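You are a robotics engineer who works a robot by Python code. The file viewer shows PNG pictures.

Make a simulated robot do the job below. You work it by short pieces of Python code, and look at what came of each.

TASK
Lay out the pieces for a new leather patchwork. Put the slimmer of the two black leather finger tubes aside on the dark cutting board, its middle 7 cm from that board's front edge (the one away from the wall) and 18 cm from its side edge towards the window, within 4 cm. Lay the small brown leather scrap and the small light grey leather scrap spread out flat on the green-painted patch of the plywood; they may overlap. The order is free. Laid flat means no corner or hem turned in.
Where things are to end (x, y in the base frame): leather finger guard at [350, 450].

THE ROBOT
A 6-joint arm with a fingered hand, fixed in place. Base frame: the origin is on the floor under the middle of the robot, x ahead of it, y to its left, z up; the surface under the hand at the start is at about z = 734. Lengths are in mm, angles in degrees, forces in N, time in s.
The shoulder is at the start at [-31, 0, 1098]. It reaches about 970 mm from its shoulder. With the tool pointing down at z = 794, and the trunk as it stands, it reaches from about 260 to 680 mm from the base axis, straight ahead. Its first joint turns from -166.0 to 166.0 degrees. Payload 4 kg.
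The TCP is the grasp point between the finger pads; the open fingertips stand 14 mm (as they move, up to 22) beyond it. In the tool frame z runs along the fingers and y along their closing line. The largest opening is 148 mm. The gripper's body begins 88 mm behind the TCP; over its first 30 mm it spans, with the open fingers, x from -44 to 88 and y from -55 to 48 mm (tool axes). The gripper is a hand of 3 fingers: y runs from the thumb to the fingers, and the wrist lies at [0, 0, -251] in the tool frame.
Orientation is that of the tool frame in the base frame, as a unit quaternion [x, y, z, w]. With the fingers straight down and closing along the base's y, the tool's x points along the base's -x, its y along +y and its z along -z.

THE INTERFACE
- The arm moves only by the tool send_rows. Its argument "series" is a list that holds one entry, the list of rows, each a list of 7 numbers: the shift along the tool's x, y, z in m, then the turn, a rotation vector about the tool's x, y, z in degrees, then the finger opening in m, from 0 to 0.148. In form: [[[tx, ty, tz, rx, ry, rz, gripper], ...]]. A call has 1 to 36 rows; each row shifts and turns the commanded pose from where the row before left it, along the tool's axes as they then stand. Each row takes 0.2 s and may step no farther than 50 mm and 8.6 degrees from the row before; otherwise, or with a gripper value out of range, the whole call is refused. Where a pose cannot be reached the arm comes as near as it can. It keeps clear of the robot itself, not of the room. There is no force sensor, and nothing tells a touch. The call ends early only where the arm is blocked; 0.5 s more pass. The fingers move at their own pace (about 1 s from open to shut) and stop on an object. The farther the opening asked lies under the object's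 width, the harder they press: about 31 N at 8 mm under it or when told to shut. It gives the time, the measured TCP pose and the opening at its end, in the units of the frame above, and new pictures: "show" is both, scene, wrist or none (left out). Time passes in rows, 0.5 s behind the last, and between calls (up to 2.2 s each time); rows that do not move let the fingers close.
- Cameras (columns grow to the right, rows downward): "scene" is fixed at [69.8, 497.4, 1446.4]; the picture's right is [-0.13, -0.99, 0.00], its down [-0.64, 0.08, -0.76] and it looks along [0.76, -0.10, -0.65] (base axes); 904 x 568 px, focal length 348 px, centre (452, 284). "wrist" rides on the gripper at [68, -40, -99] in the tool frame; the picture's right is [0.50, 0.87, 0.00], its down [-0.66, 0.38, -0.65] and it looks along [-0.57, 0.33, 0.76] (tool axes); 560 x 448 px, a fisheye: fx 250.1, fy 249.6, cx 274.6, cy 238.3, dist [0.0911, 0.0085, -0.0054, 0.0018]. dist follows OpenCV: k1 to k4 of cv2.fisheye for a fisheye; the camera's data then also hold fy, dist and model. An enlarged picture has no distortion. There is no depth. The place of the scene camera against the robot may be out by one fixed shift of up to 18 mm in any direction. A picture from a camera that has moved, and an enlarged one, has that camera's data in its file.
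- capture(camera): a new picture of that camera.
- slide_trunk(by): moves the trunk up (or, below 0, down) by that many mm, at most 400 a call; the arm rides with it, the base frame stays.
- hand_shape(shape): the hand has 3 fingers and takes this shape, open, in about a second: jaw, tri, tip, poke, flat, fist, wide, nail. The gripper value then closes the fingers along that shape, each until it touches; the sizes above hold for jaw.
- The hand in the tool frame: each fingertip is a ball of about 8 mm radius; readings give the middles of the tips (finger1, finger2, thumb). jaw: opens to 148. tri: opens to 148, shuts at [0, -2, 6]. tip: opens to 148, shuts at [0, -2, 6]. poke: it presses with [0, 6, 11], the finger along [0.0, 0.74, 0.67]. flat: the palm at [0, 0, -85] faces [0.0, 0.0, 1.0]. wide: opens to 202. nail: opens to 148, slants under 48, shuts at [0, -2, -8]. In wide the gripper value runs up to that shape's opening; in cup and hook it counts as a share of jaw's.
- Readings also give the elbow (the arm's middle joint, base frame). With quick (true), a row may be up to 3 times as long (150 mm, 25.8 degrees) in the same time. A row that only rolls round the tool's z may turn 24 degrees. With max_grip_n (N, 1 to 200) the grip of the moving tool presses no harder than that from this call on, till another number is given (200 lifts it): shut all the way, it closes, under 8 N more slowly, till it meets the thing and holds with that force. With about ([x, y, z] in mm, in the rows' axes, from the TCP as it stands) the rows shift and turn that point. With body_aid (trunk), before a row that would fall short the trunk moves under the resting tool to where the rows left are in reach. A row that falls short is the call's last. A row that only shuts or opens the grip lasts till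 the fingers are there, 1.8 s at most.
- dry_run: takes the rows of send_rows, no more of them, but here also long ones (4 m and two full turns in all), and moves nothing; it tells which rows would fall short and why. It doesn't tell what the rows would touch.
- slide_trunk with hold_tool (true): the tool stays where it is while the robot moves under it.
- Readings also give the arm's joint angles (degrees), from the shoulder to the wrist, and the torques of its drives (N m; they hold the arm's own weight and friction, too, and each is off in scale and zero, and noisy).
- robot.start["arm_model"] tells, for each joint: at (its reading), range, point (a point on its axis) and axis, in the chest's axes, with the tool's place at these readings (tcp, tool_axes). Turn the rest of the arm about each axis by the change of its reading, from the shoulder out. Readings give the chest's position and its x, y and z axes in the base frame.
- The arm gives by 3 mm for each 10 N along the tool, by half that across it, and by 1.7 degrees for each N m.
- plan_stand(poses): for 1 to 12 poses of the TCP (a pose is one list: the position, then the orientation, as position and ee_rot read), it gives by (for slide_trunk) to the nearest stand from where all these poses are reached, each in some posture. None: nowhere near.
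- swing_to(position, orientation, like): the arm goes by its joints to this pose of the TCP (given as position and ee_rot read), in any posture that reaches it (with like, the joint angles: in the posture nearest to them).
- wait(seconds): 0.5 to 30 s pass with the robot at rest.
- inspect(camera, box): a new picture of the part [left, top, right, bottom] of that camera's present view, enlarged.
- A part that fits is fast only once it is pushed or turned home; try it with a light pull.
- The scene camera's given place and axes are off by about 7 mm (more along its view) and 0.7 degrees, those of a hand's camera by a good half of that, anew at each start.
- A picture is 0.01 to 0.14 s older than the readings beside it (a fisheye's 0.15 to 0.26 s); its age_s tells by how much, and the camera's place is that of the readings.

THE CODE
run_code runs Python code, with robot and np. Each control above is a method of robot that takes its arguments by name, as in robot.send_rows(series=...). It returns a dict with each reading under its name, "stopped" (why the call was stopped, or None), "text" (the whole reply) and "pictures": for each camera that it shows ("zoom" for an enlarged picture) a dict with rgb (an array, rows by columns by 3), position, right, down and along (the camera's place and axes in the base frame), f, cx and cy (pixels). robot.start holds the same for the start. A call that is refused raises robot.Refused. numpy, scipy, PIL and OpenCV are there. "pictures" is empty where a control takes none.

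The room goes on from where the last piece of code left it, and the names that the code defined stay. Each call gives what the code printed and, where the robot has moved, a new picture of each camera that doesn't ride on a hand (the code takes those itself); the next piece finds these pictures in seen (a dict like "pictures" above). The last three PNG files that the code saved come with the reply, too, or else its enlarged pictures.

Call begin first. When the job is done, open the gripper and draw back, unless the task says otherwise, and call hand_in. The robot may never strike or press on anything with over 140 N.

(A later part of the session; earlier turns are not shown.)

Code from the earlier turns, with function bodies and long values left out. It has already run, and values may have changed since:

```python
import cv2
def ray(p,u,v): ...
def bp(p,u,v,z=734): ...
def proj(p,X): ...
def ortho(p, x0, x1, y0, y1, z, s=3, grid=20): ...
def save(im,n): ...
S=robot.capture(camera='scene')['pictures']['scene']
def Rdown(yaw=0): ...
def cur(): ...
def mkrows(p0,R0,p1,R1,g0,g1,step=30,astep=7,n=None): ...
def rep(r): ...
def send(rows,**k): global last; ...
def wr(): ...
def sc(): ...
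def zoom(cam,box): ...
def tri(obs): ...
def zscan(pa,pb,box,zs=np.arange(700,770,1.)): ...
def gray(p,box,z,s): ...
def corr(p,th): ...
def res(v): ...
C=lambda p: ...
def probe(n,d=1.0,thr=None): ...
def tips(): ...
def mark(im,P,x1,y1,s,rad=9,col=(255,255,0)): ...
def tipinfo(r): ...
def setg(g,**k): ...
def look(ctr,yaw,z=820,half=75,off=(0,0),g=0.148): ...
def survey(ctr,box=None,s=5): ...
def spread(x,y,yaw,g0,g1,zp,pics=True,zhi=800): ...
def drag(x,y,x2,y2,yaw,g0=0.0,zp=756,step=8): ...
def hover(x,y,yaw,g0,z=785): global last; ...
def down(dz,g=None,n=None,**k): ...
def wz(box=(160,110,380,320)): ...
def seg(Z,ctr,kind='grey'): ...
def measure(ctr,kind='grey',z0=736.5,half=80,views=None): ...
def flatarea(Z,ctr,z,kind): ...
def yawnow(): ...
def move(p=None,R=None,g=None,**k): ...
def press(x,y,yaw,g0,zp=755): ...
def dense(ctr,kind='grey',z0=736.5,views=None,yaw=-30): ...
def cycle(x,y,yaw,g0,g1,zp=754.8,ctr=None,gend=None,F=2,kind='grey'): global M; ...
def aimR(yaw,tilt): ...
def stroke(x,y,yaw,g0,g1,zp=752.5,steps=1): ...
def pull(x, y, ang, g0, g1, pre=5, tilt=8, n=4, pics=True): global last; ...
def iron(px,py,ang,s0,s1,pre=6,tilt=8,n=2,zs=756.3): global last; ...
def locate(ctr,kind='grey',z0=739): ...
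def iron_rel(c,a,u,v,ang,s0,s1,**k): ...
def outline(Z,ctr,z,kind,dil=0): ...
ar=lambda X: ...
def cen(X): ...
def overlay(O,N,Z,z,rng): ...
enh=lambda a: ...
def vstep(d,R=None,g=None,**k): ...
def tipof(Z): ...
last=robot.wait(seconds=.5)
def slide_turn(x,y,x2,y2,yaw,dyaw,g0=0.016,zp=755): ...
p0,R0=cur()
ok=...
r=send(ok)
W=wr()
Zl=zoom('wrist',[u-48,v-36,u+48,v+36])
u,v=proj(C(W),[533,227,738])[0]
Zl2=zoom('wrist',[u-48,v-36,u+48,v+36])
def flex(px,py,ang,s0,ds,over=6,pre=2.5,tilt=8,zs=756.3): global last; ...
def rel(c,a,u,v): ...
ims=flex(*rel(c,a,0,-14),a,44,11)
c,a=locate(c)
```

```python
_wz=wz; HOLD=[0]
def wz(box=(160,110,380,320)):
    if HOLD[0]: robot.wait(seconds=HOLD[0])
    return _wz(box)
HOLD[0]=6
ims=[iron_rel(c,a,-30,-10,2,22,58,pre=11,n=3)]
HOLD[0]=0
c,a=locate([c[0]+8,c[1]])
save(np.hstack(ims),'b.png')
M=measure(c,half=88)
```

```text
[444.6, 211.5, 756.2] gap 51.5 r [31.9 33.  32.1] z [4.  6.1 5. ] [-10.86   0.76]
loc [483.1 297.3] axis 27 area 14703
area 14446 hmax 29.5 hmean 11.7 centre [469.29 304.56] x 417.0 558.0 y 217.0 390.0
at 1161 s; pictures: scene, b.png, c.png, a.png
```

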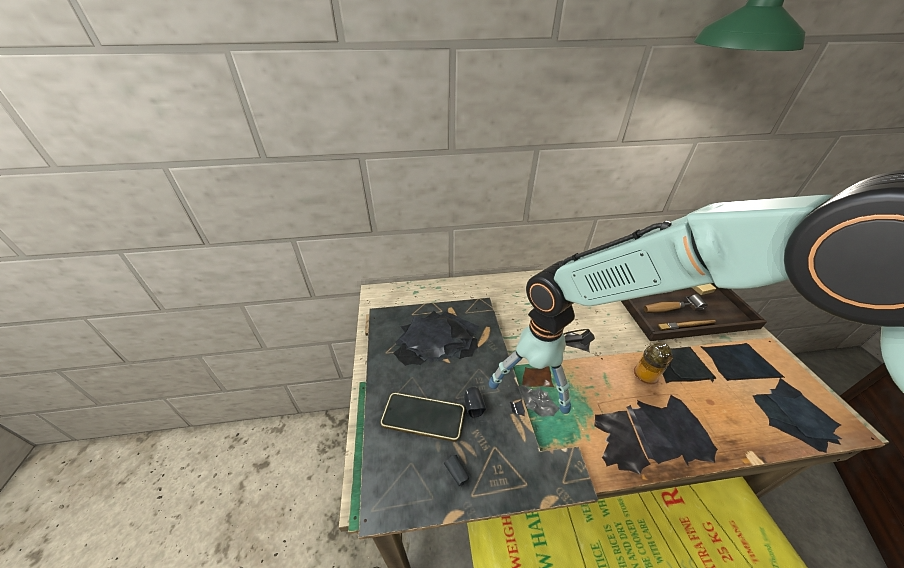

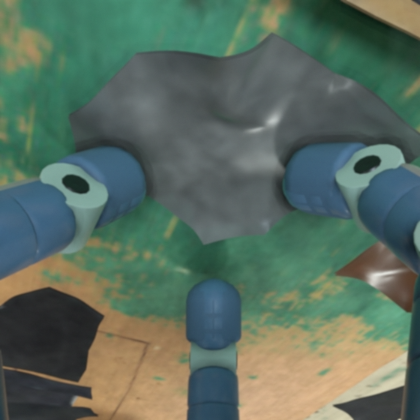

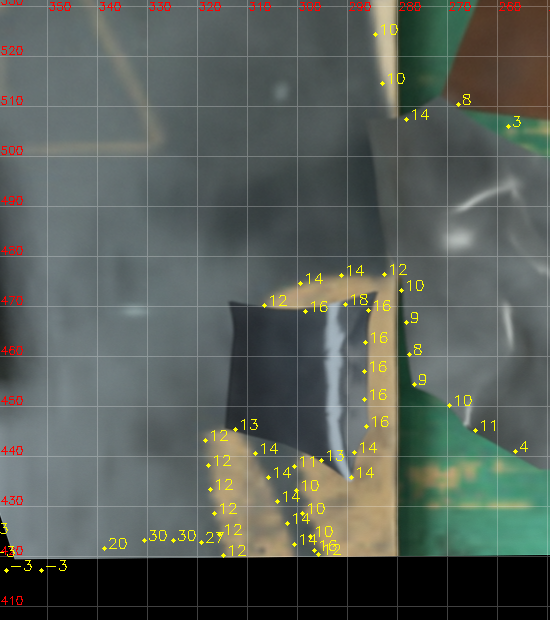

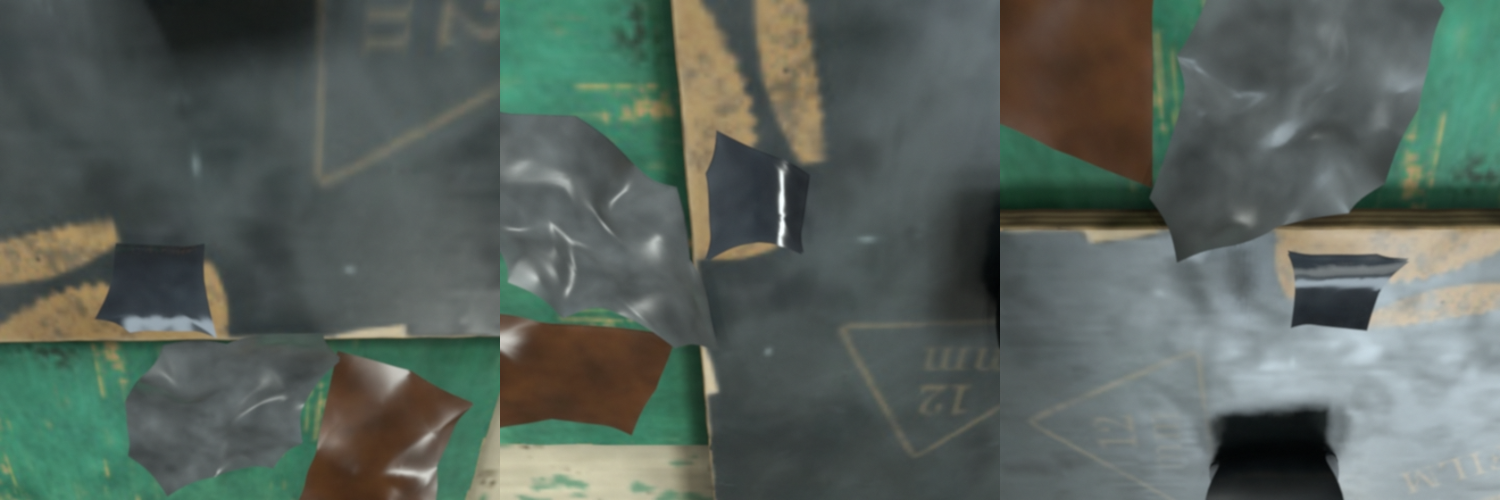

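```python
def topview(ctr,box,z=738,s=4,zt=835):
    move([ctr[0]+20,ctr[1],zt],Rdown(-30),g=0.148,quiet=True,max_grip_n=200); W=wr(); u,v=proj(C(W),[*ctr,z])[0]
    Z=zoom('wrist',[u-125,max(0,v-110),u+125,v+110]); return ortho(C(Z),*box,z,s=s,grid=10)
save(topview([480,240],(380,590,160,320)),'a.png')
```

```text
at 1164 s; pictures: scene, a.png
```

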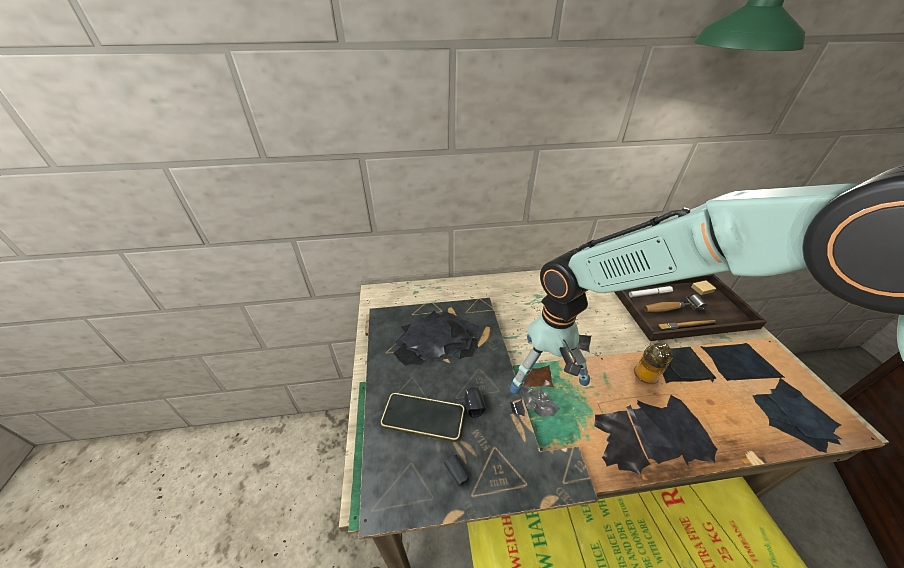

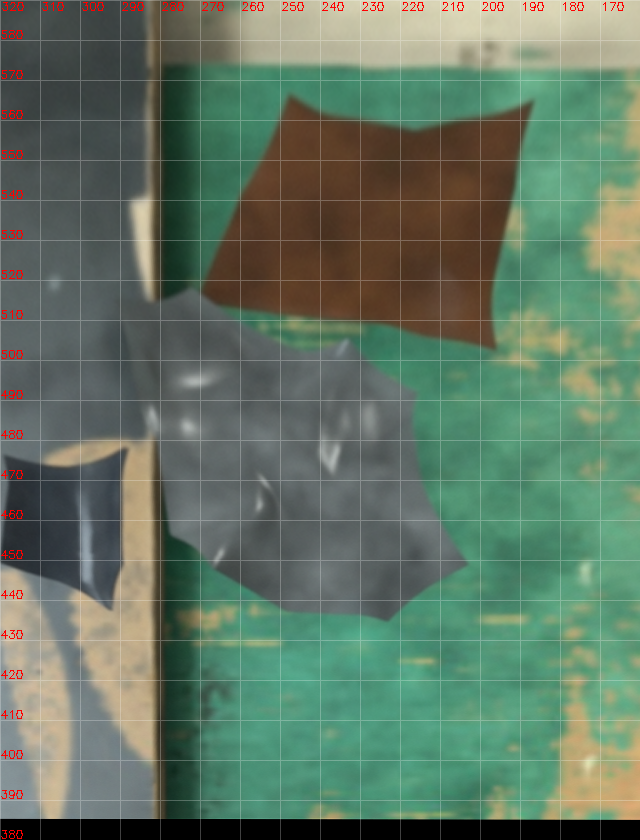

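```python
slide_turn(464,234,423,217,-45,-28)
c,a=locate([438,226])
M=measure(c,half=88)
```

```text
[463.4, 234.1, 756.0] gap 16.8 r [15.1 16.3 16. ] z [5.7 5.7 6. ] [-22.99  -2.43]
t 1174.4 pos [424.9, 218.0, 755.5] rot [179.8   0.  107. ] gap 15.2 stop None
[423.3, 217.0, 768.0] gap 15.8 r [16.4 15.8 16. ] z [6.2 6.3 6. ] [-21.42  -2.77]
[422.9, 217.0, 798.0] gap 15.8 r [16.4 15.8 16. ] z [6.2 6.3 6. ] [-20.65  -2.91]
loc [438.14 224.55] axis 15 area 4284
area 4133 hmax 14.5 hmean 3.9 centre [433.06 223.3 ] x 393.0 484.0 y 188.0 258.0
at 1191 s; pictures: scene, c.png, a.png
```

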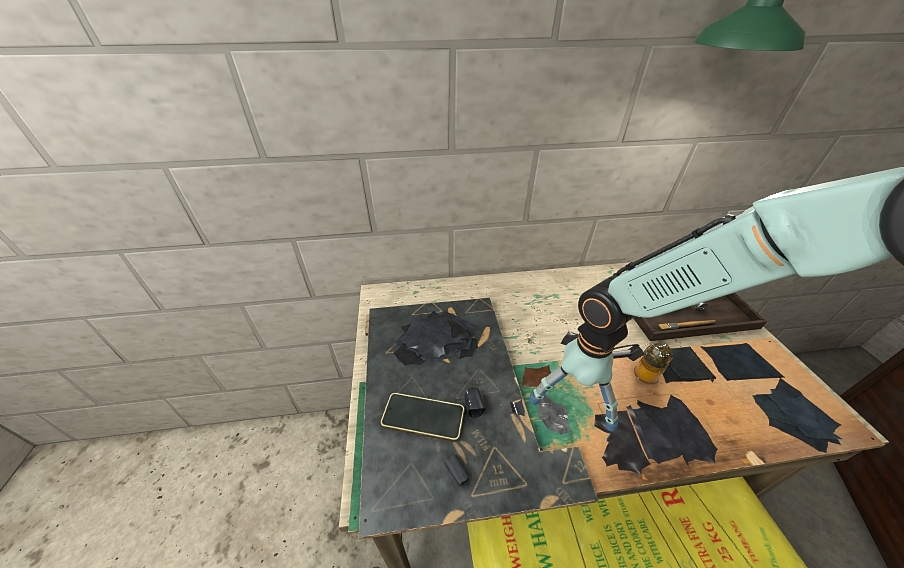

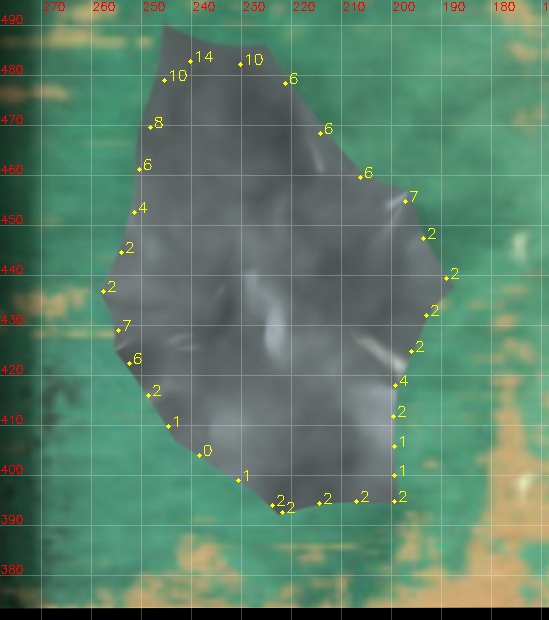

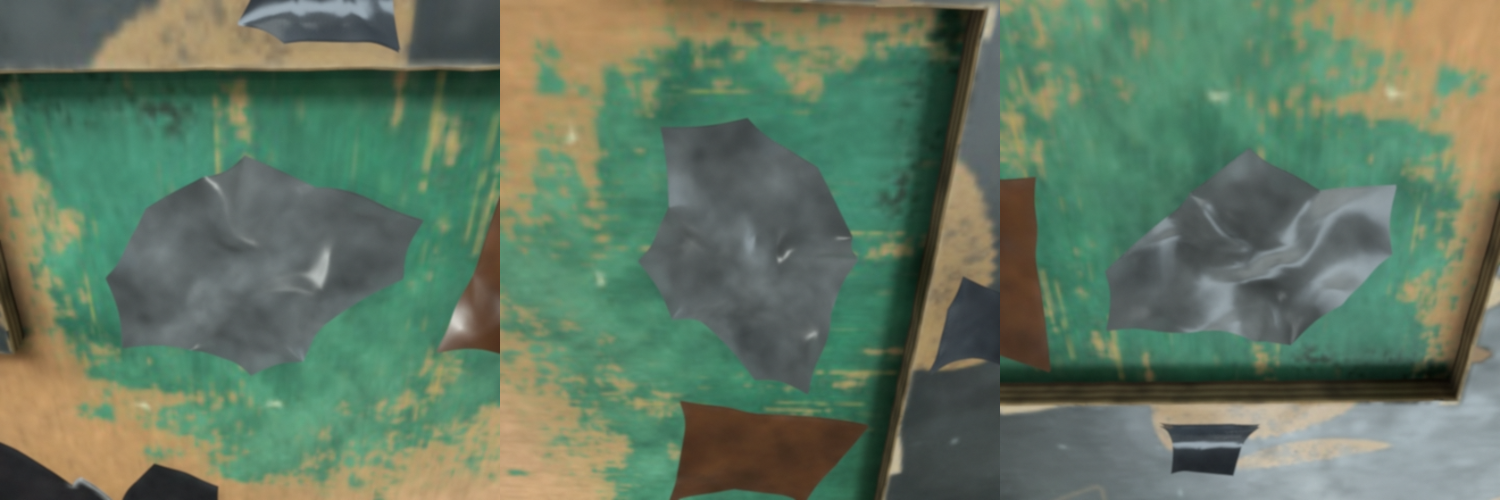

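```python
ims=[iron(474,235,198,22,46,pre=6,n=2)]
c,a=locate([435,224])
save(np.hstack(ims),'b.png')
M=measure(c,half=88)
```

```text
[450.1, 238.8, 756.5] gap 36.5 r [23.6 26.4 24.2] z [4.2 5.6 5.6] [-15.88   0.55]
loc [446.61 226.04] axis 11 area 4293
area 4158 hmax 9.0 hmean 4.1 centre [440.93 224.78] x 401.0 496.0 y 190.0 259.0
at 1219 s; pictures: scene, b.png, c.png, a.png
```

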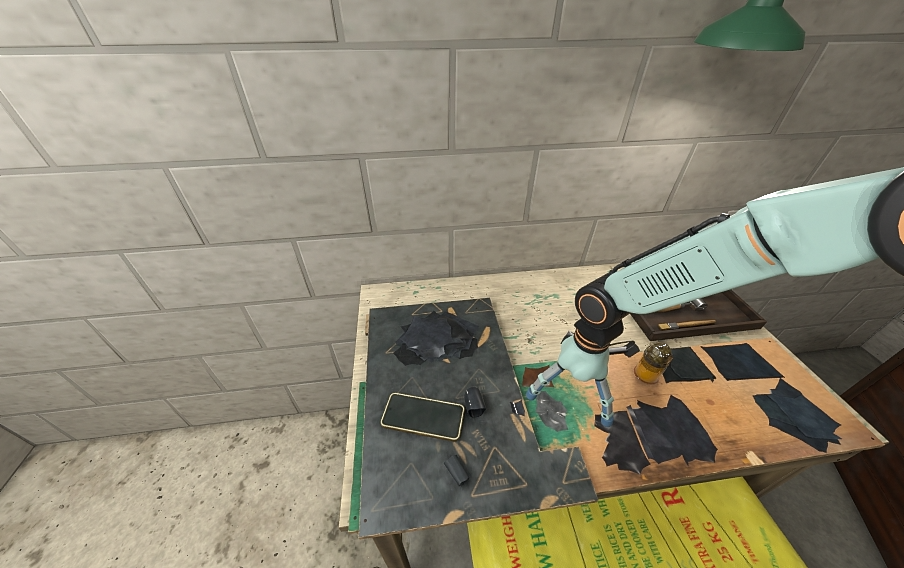

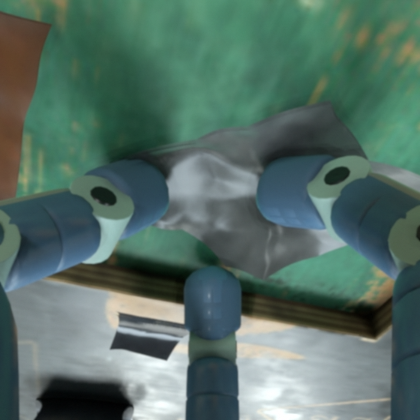

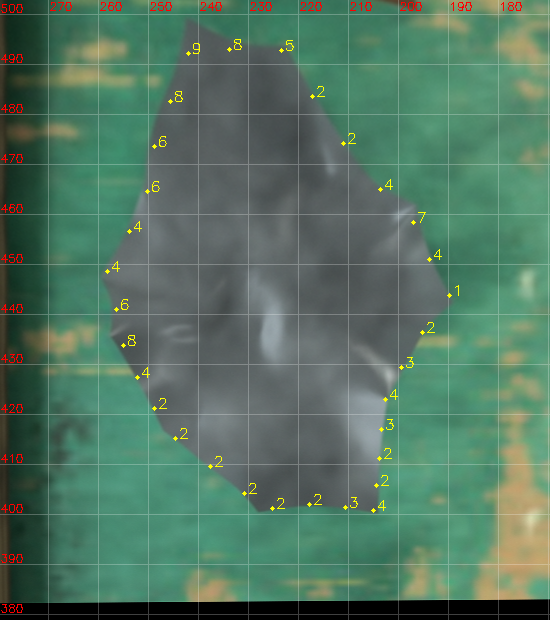

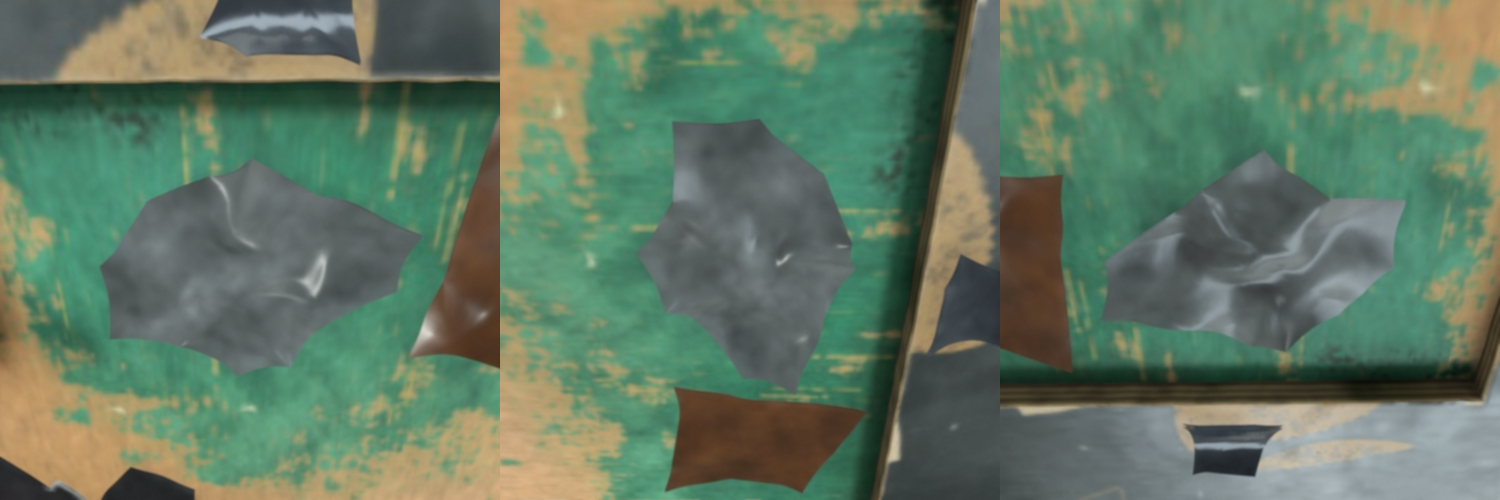

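```python
HOLD[0]=2
ims=[iron_rel(c,a,-2,21,-90,22,44,pre=8,n=2)]
c,a=locate([c[0],c[1]-5])
HOLD[0]=0
save(np.hstack(ims),'b.png')
M=measure(c,half=88)
```

```text
[436.2, 223.9, 755.5] gap 35.3 r [21.  25.9 21.4] z [4.4 6.2 4.2] [-15.57   0.59]
loc [448.71 219.85] axis 17 area 4231
area 4174 hmax 11.0 hmean 3.9 centre [442.69 218.73] x 403.0 494.0 y 183.0 254.0
at 1257 s; pictures: scene, b.png, c.png, a.png
```

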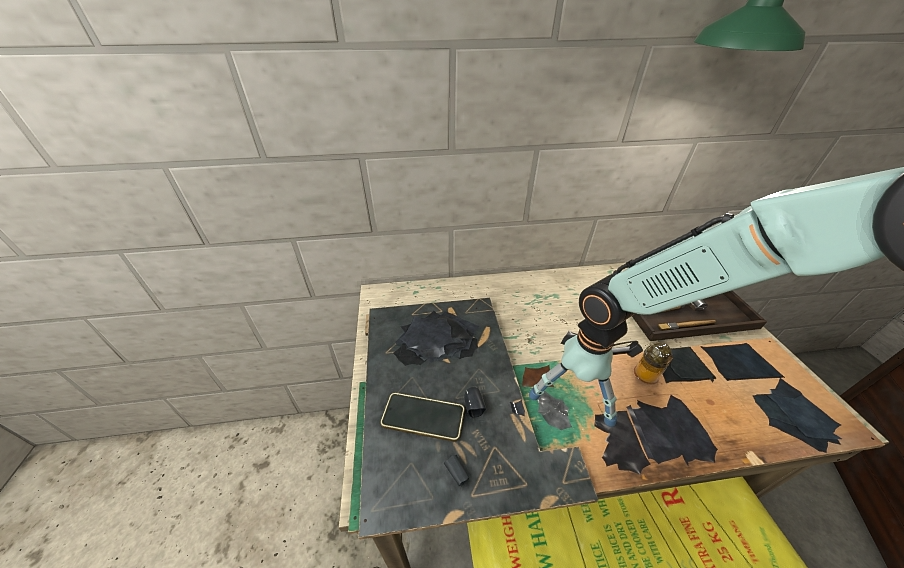

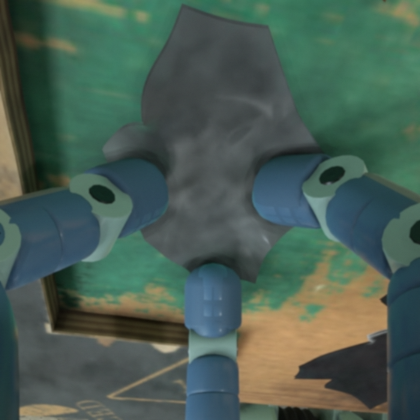

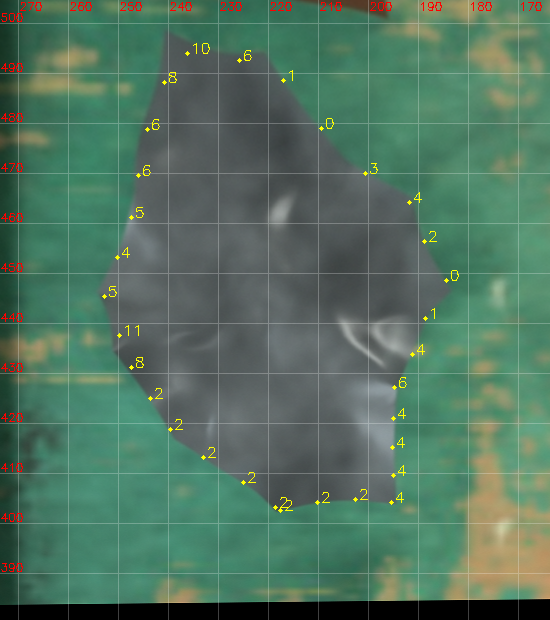

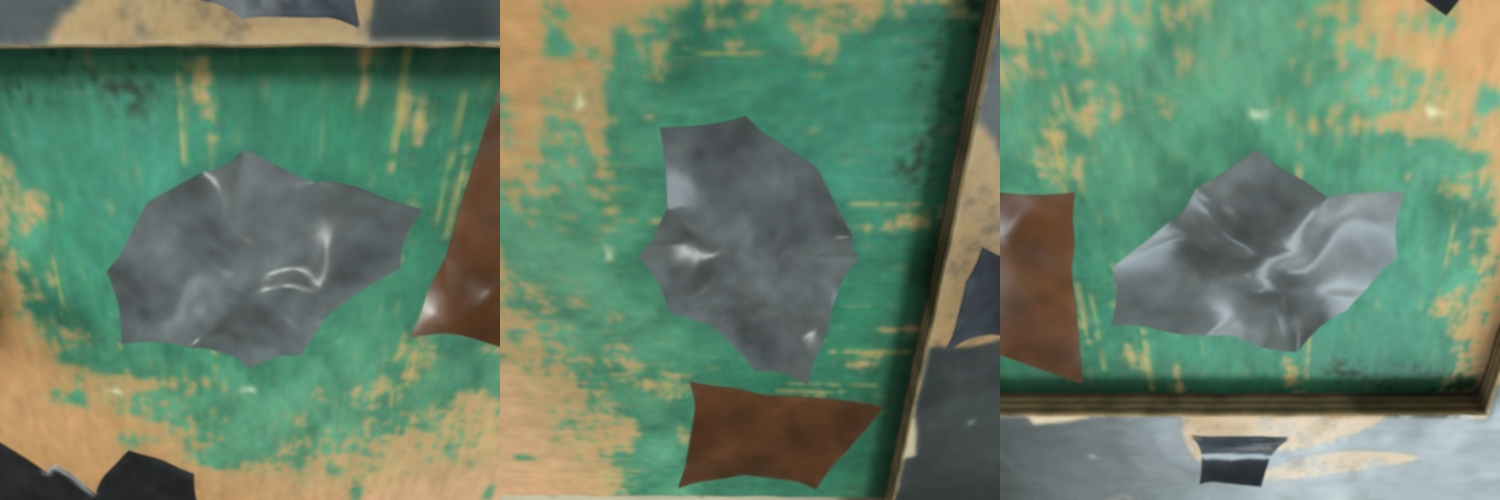

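```python
slide_turn(440,218,427,226,-30,0)
c,a=locate([435,227])
ims=[iron_rel(c,a,-10,22,-25,22,46,pre=5.5,n=2)]
c,a=locate([c[0]+5,c[1]])
save(np.hstack(ims),'b.png')
M=measure(c,half=88)
```

```text
[439.6, 216.8, 755.6] gap 15.7 r [16.4 16.1 15.8] z [6.3 6.3 6.8] [-19.2   -2.16]
t 1265.0 pos [426.3, 226.3, 755.5] rot [179.5  -0.  150.1] gap 16.3 stop None
[427.9, 225.0, 767.3] gap 17.3 r [16.4 16.1 15.8] z [6.3 6.3 6.8] [-21.61  -2.98]
[426.2, 225.9, 797.3] gap 17.3 r [16.4 16.1 15.8] z [6.3 6.3 6.8] [-21.7   -3.16]
loc [434.63 229.67] axis 17 area 4267
[438.7, 235.2, 756.4] gap 37.6 r [23.9 25.3 25.4] z [5.5 6.2 5.1] [-17.79  -1.18]
loc [445.54 230.33] axis 13 area 4296
area 4238 hmax 10.0 hmean 2.8 centre [439.65 229.9 ] x 399.0 494.0 y 194.0 265.0
at 1297 s; pictures: scene, b.png, c.png, a.png
```

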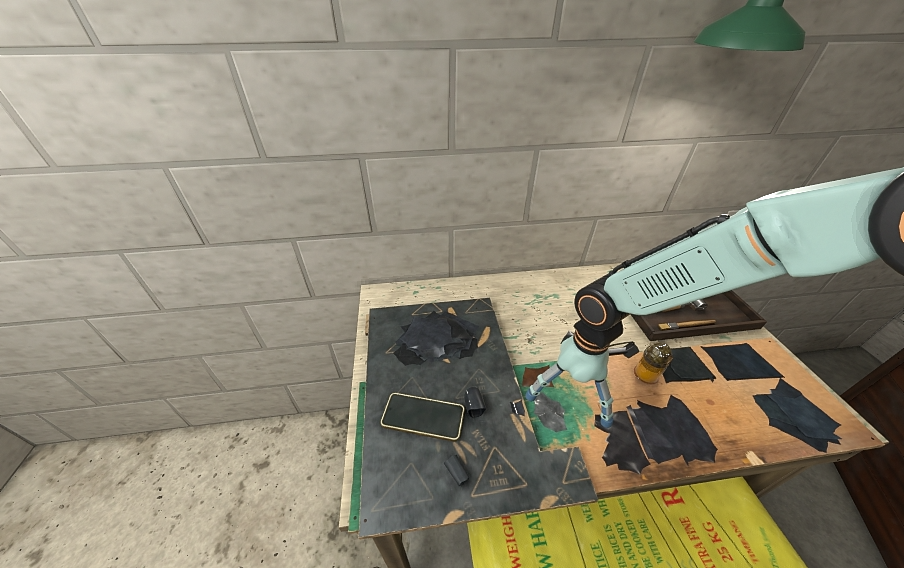

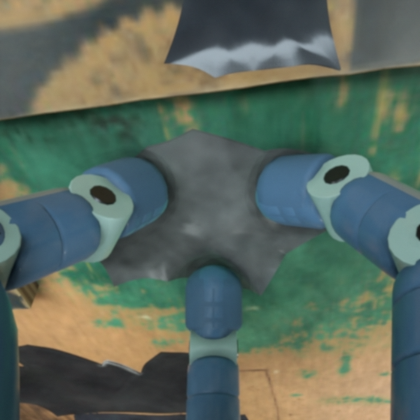

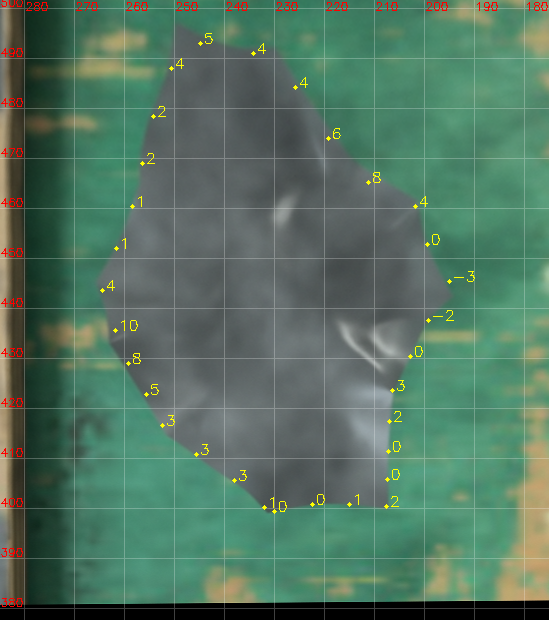

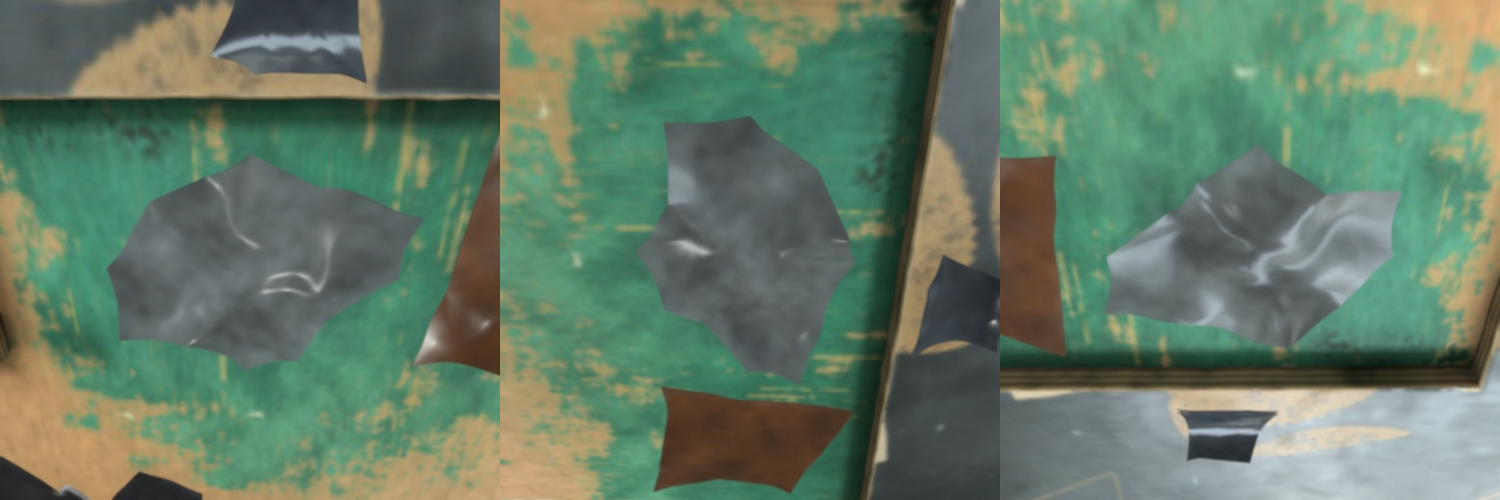

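```python
move([470,225,860],Rdown(-30),g=0.148,quiet=True)
save(topview([485,225],(360,600,140,310),zt=875,s=3.5),'a.png')
move([480,120,960],Rdown(0)); move([500,0,1000],Rdown(0))
robot.wait(seconds=3)
S2=sc()
A_=ortho(S,230,880,-450,680,736,s=1.2,grid=0); B_=ortho(S2,230,880,-450,680,736,s=1.2,grid=0)
save(np.vstack([B_,np.clip(np.abs(A_.astype(int)-B_)*3,0,255).astype(np.uint8)]),'b.png')
save(zoom('scene',[420,335,620,500])['rgb'],'c.png')
print(last['finger_gap'])
```

```text
t 1302.7 pos [480.3, 120.8, 959.4] rot [ 179.8    0.2 -179.4] gap 146.9 stop None
t 1304.2 pos [498.7, -0.2, 1001.7] rot [-179.5   -0.2  179.9] gap 146.9 stop None
146.9
at 1307 s; pictures: scene, a.png, b.png, c.png
```

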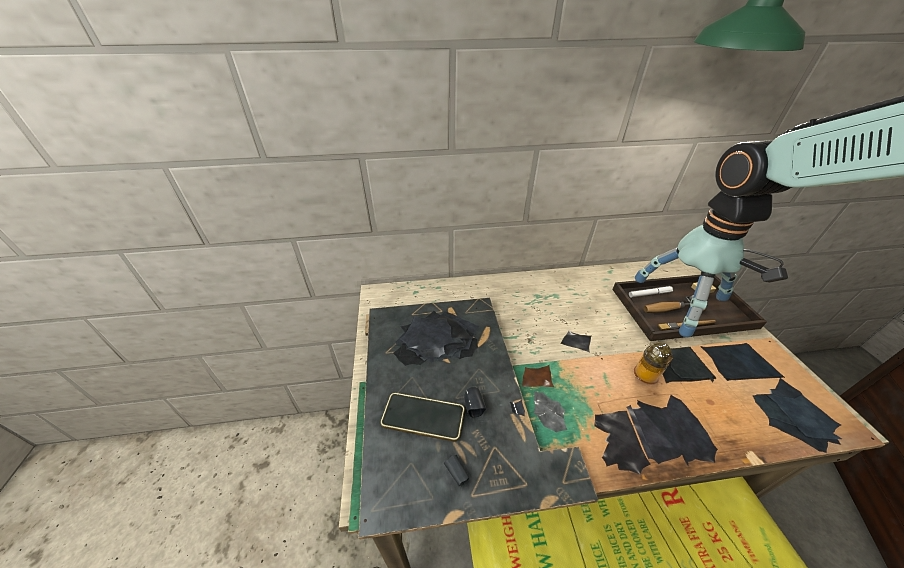

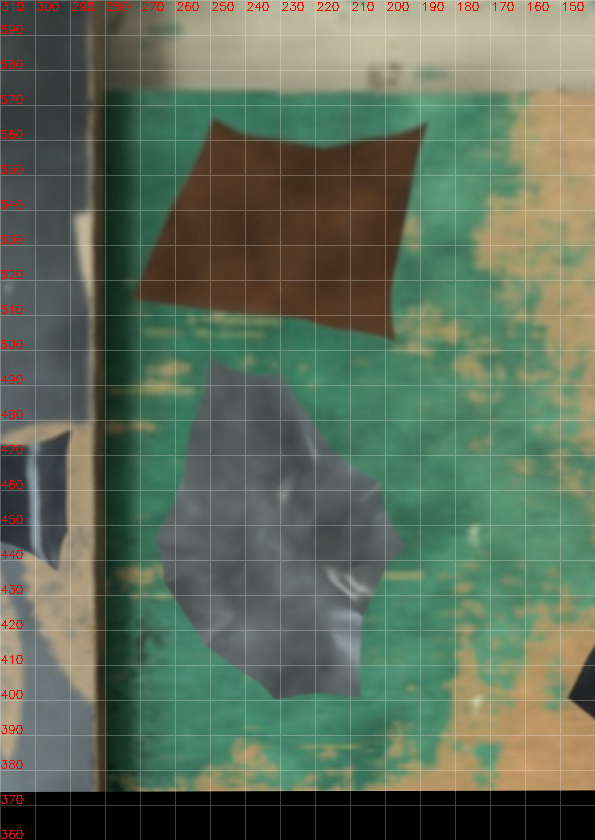

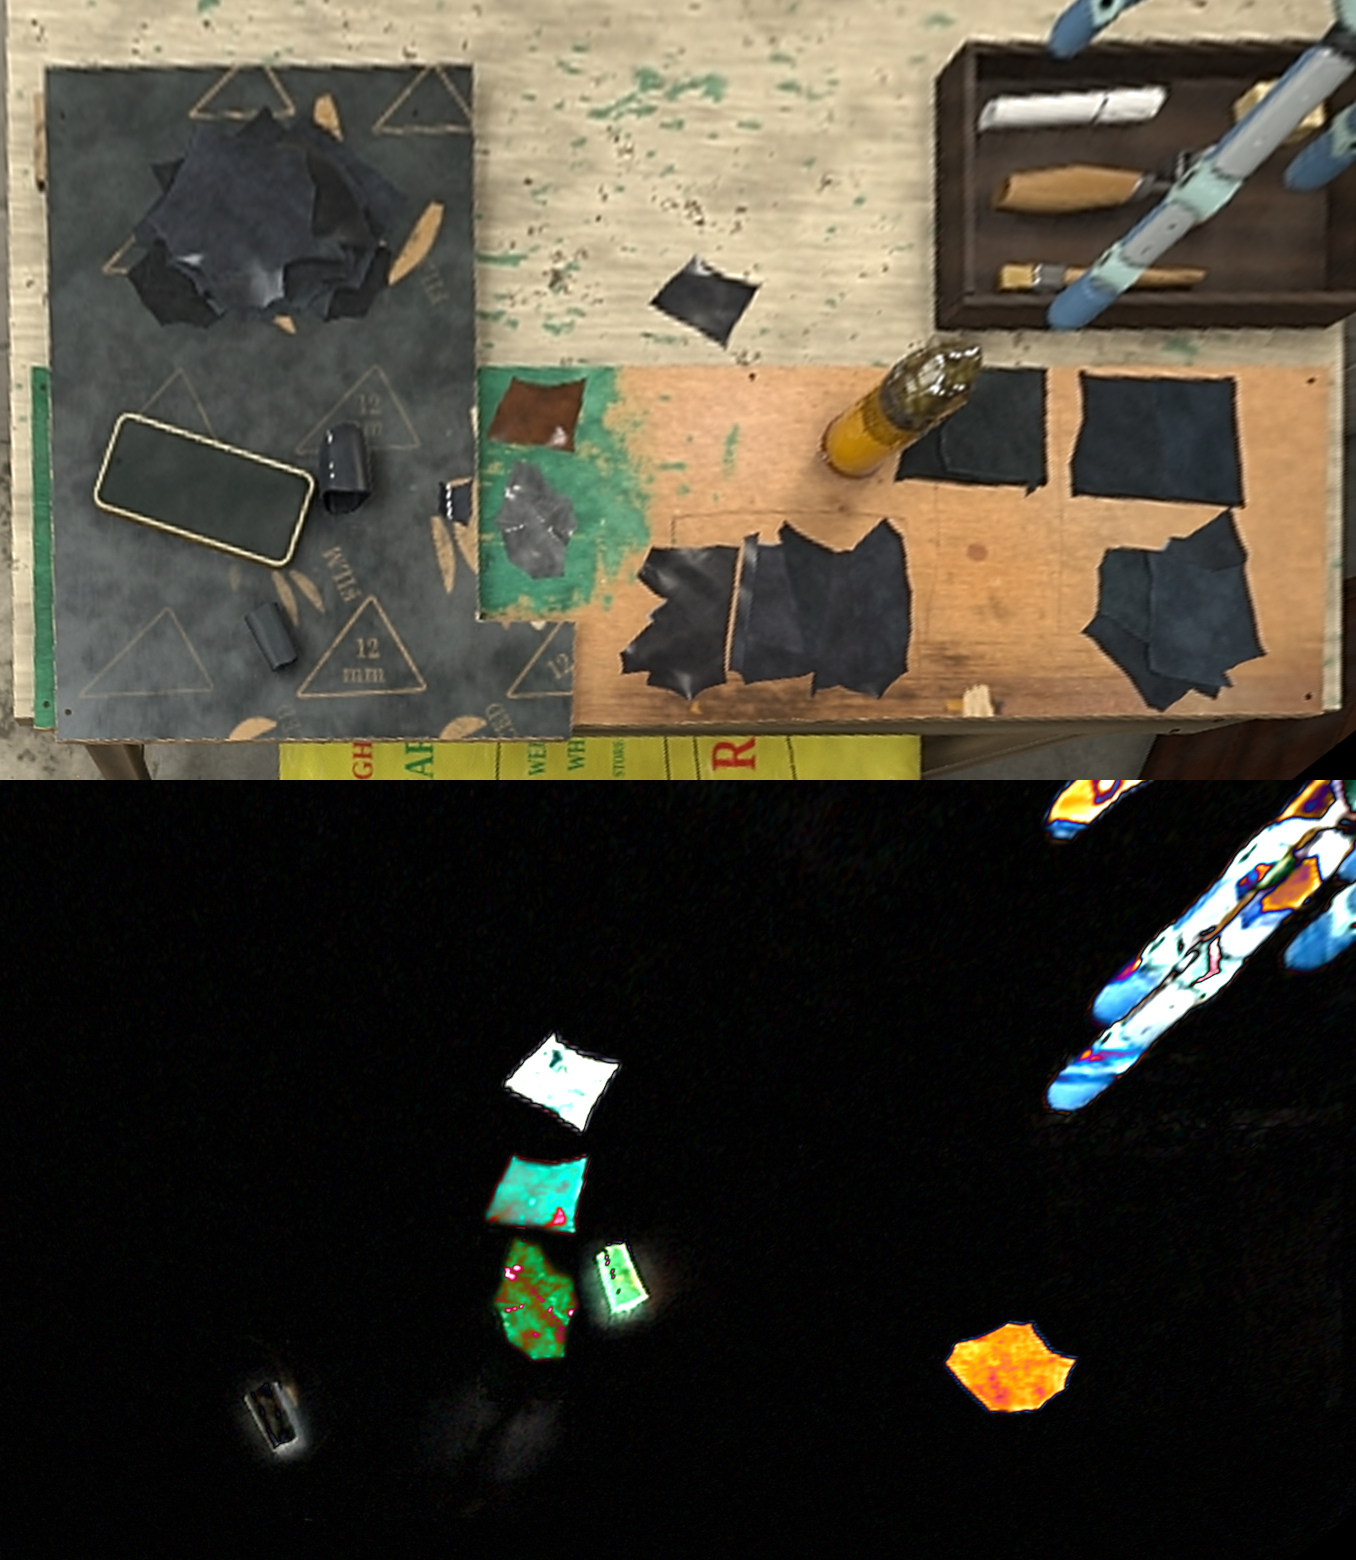

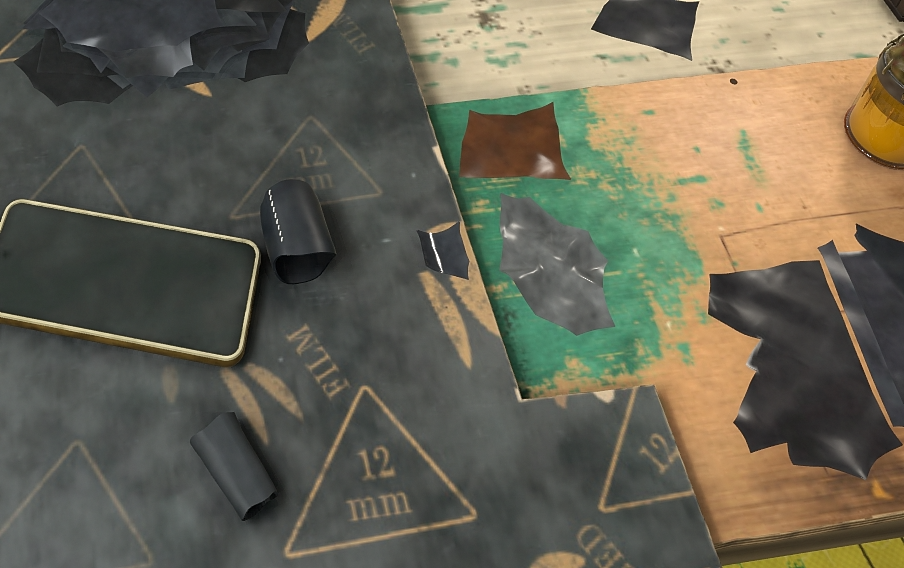

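Request:
hand_in()

```text
Handed in.
```

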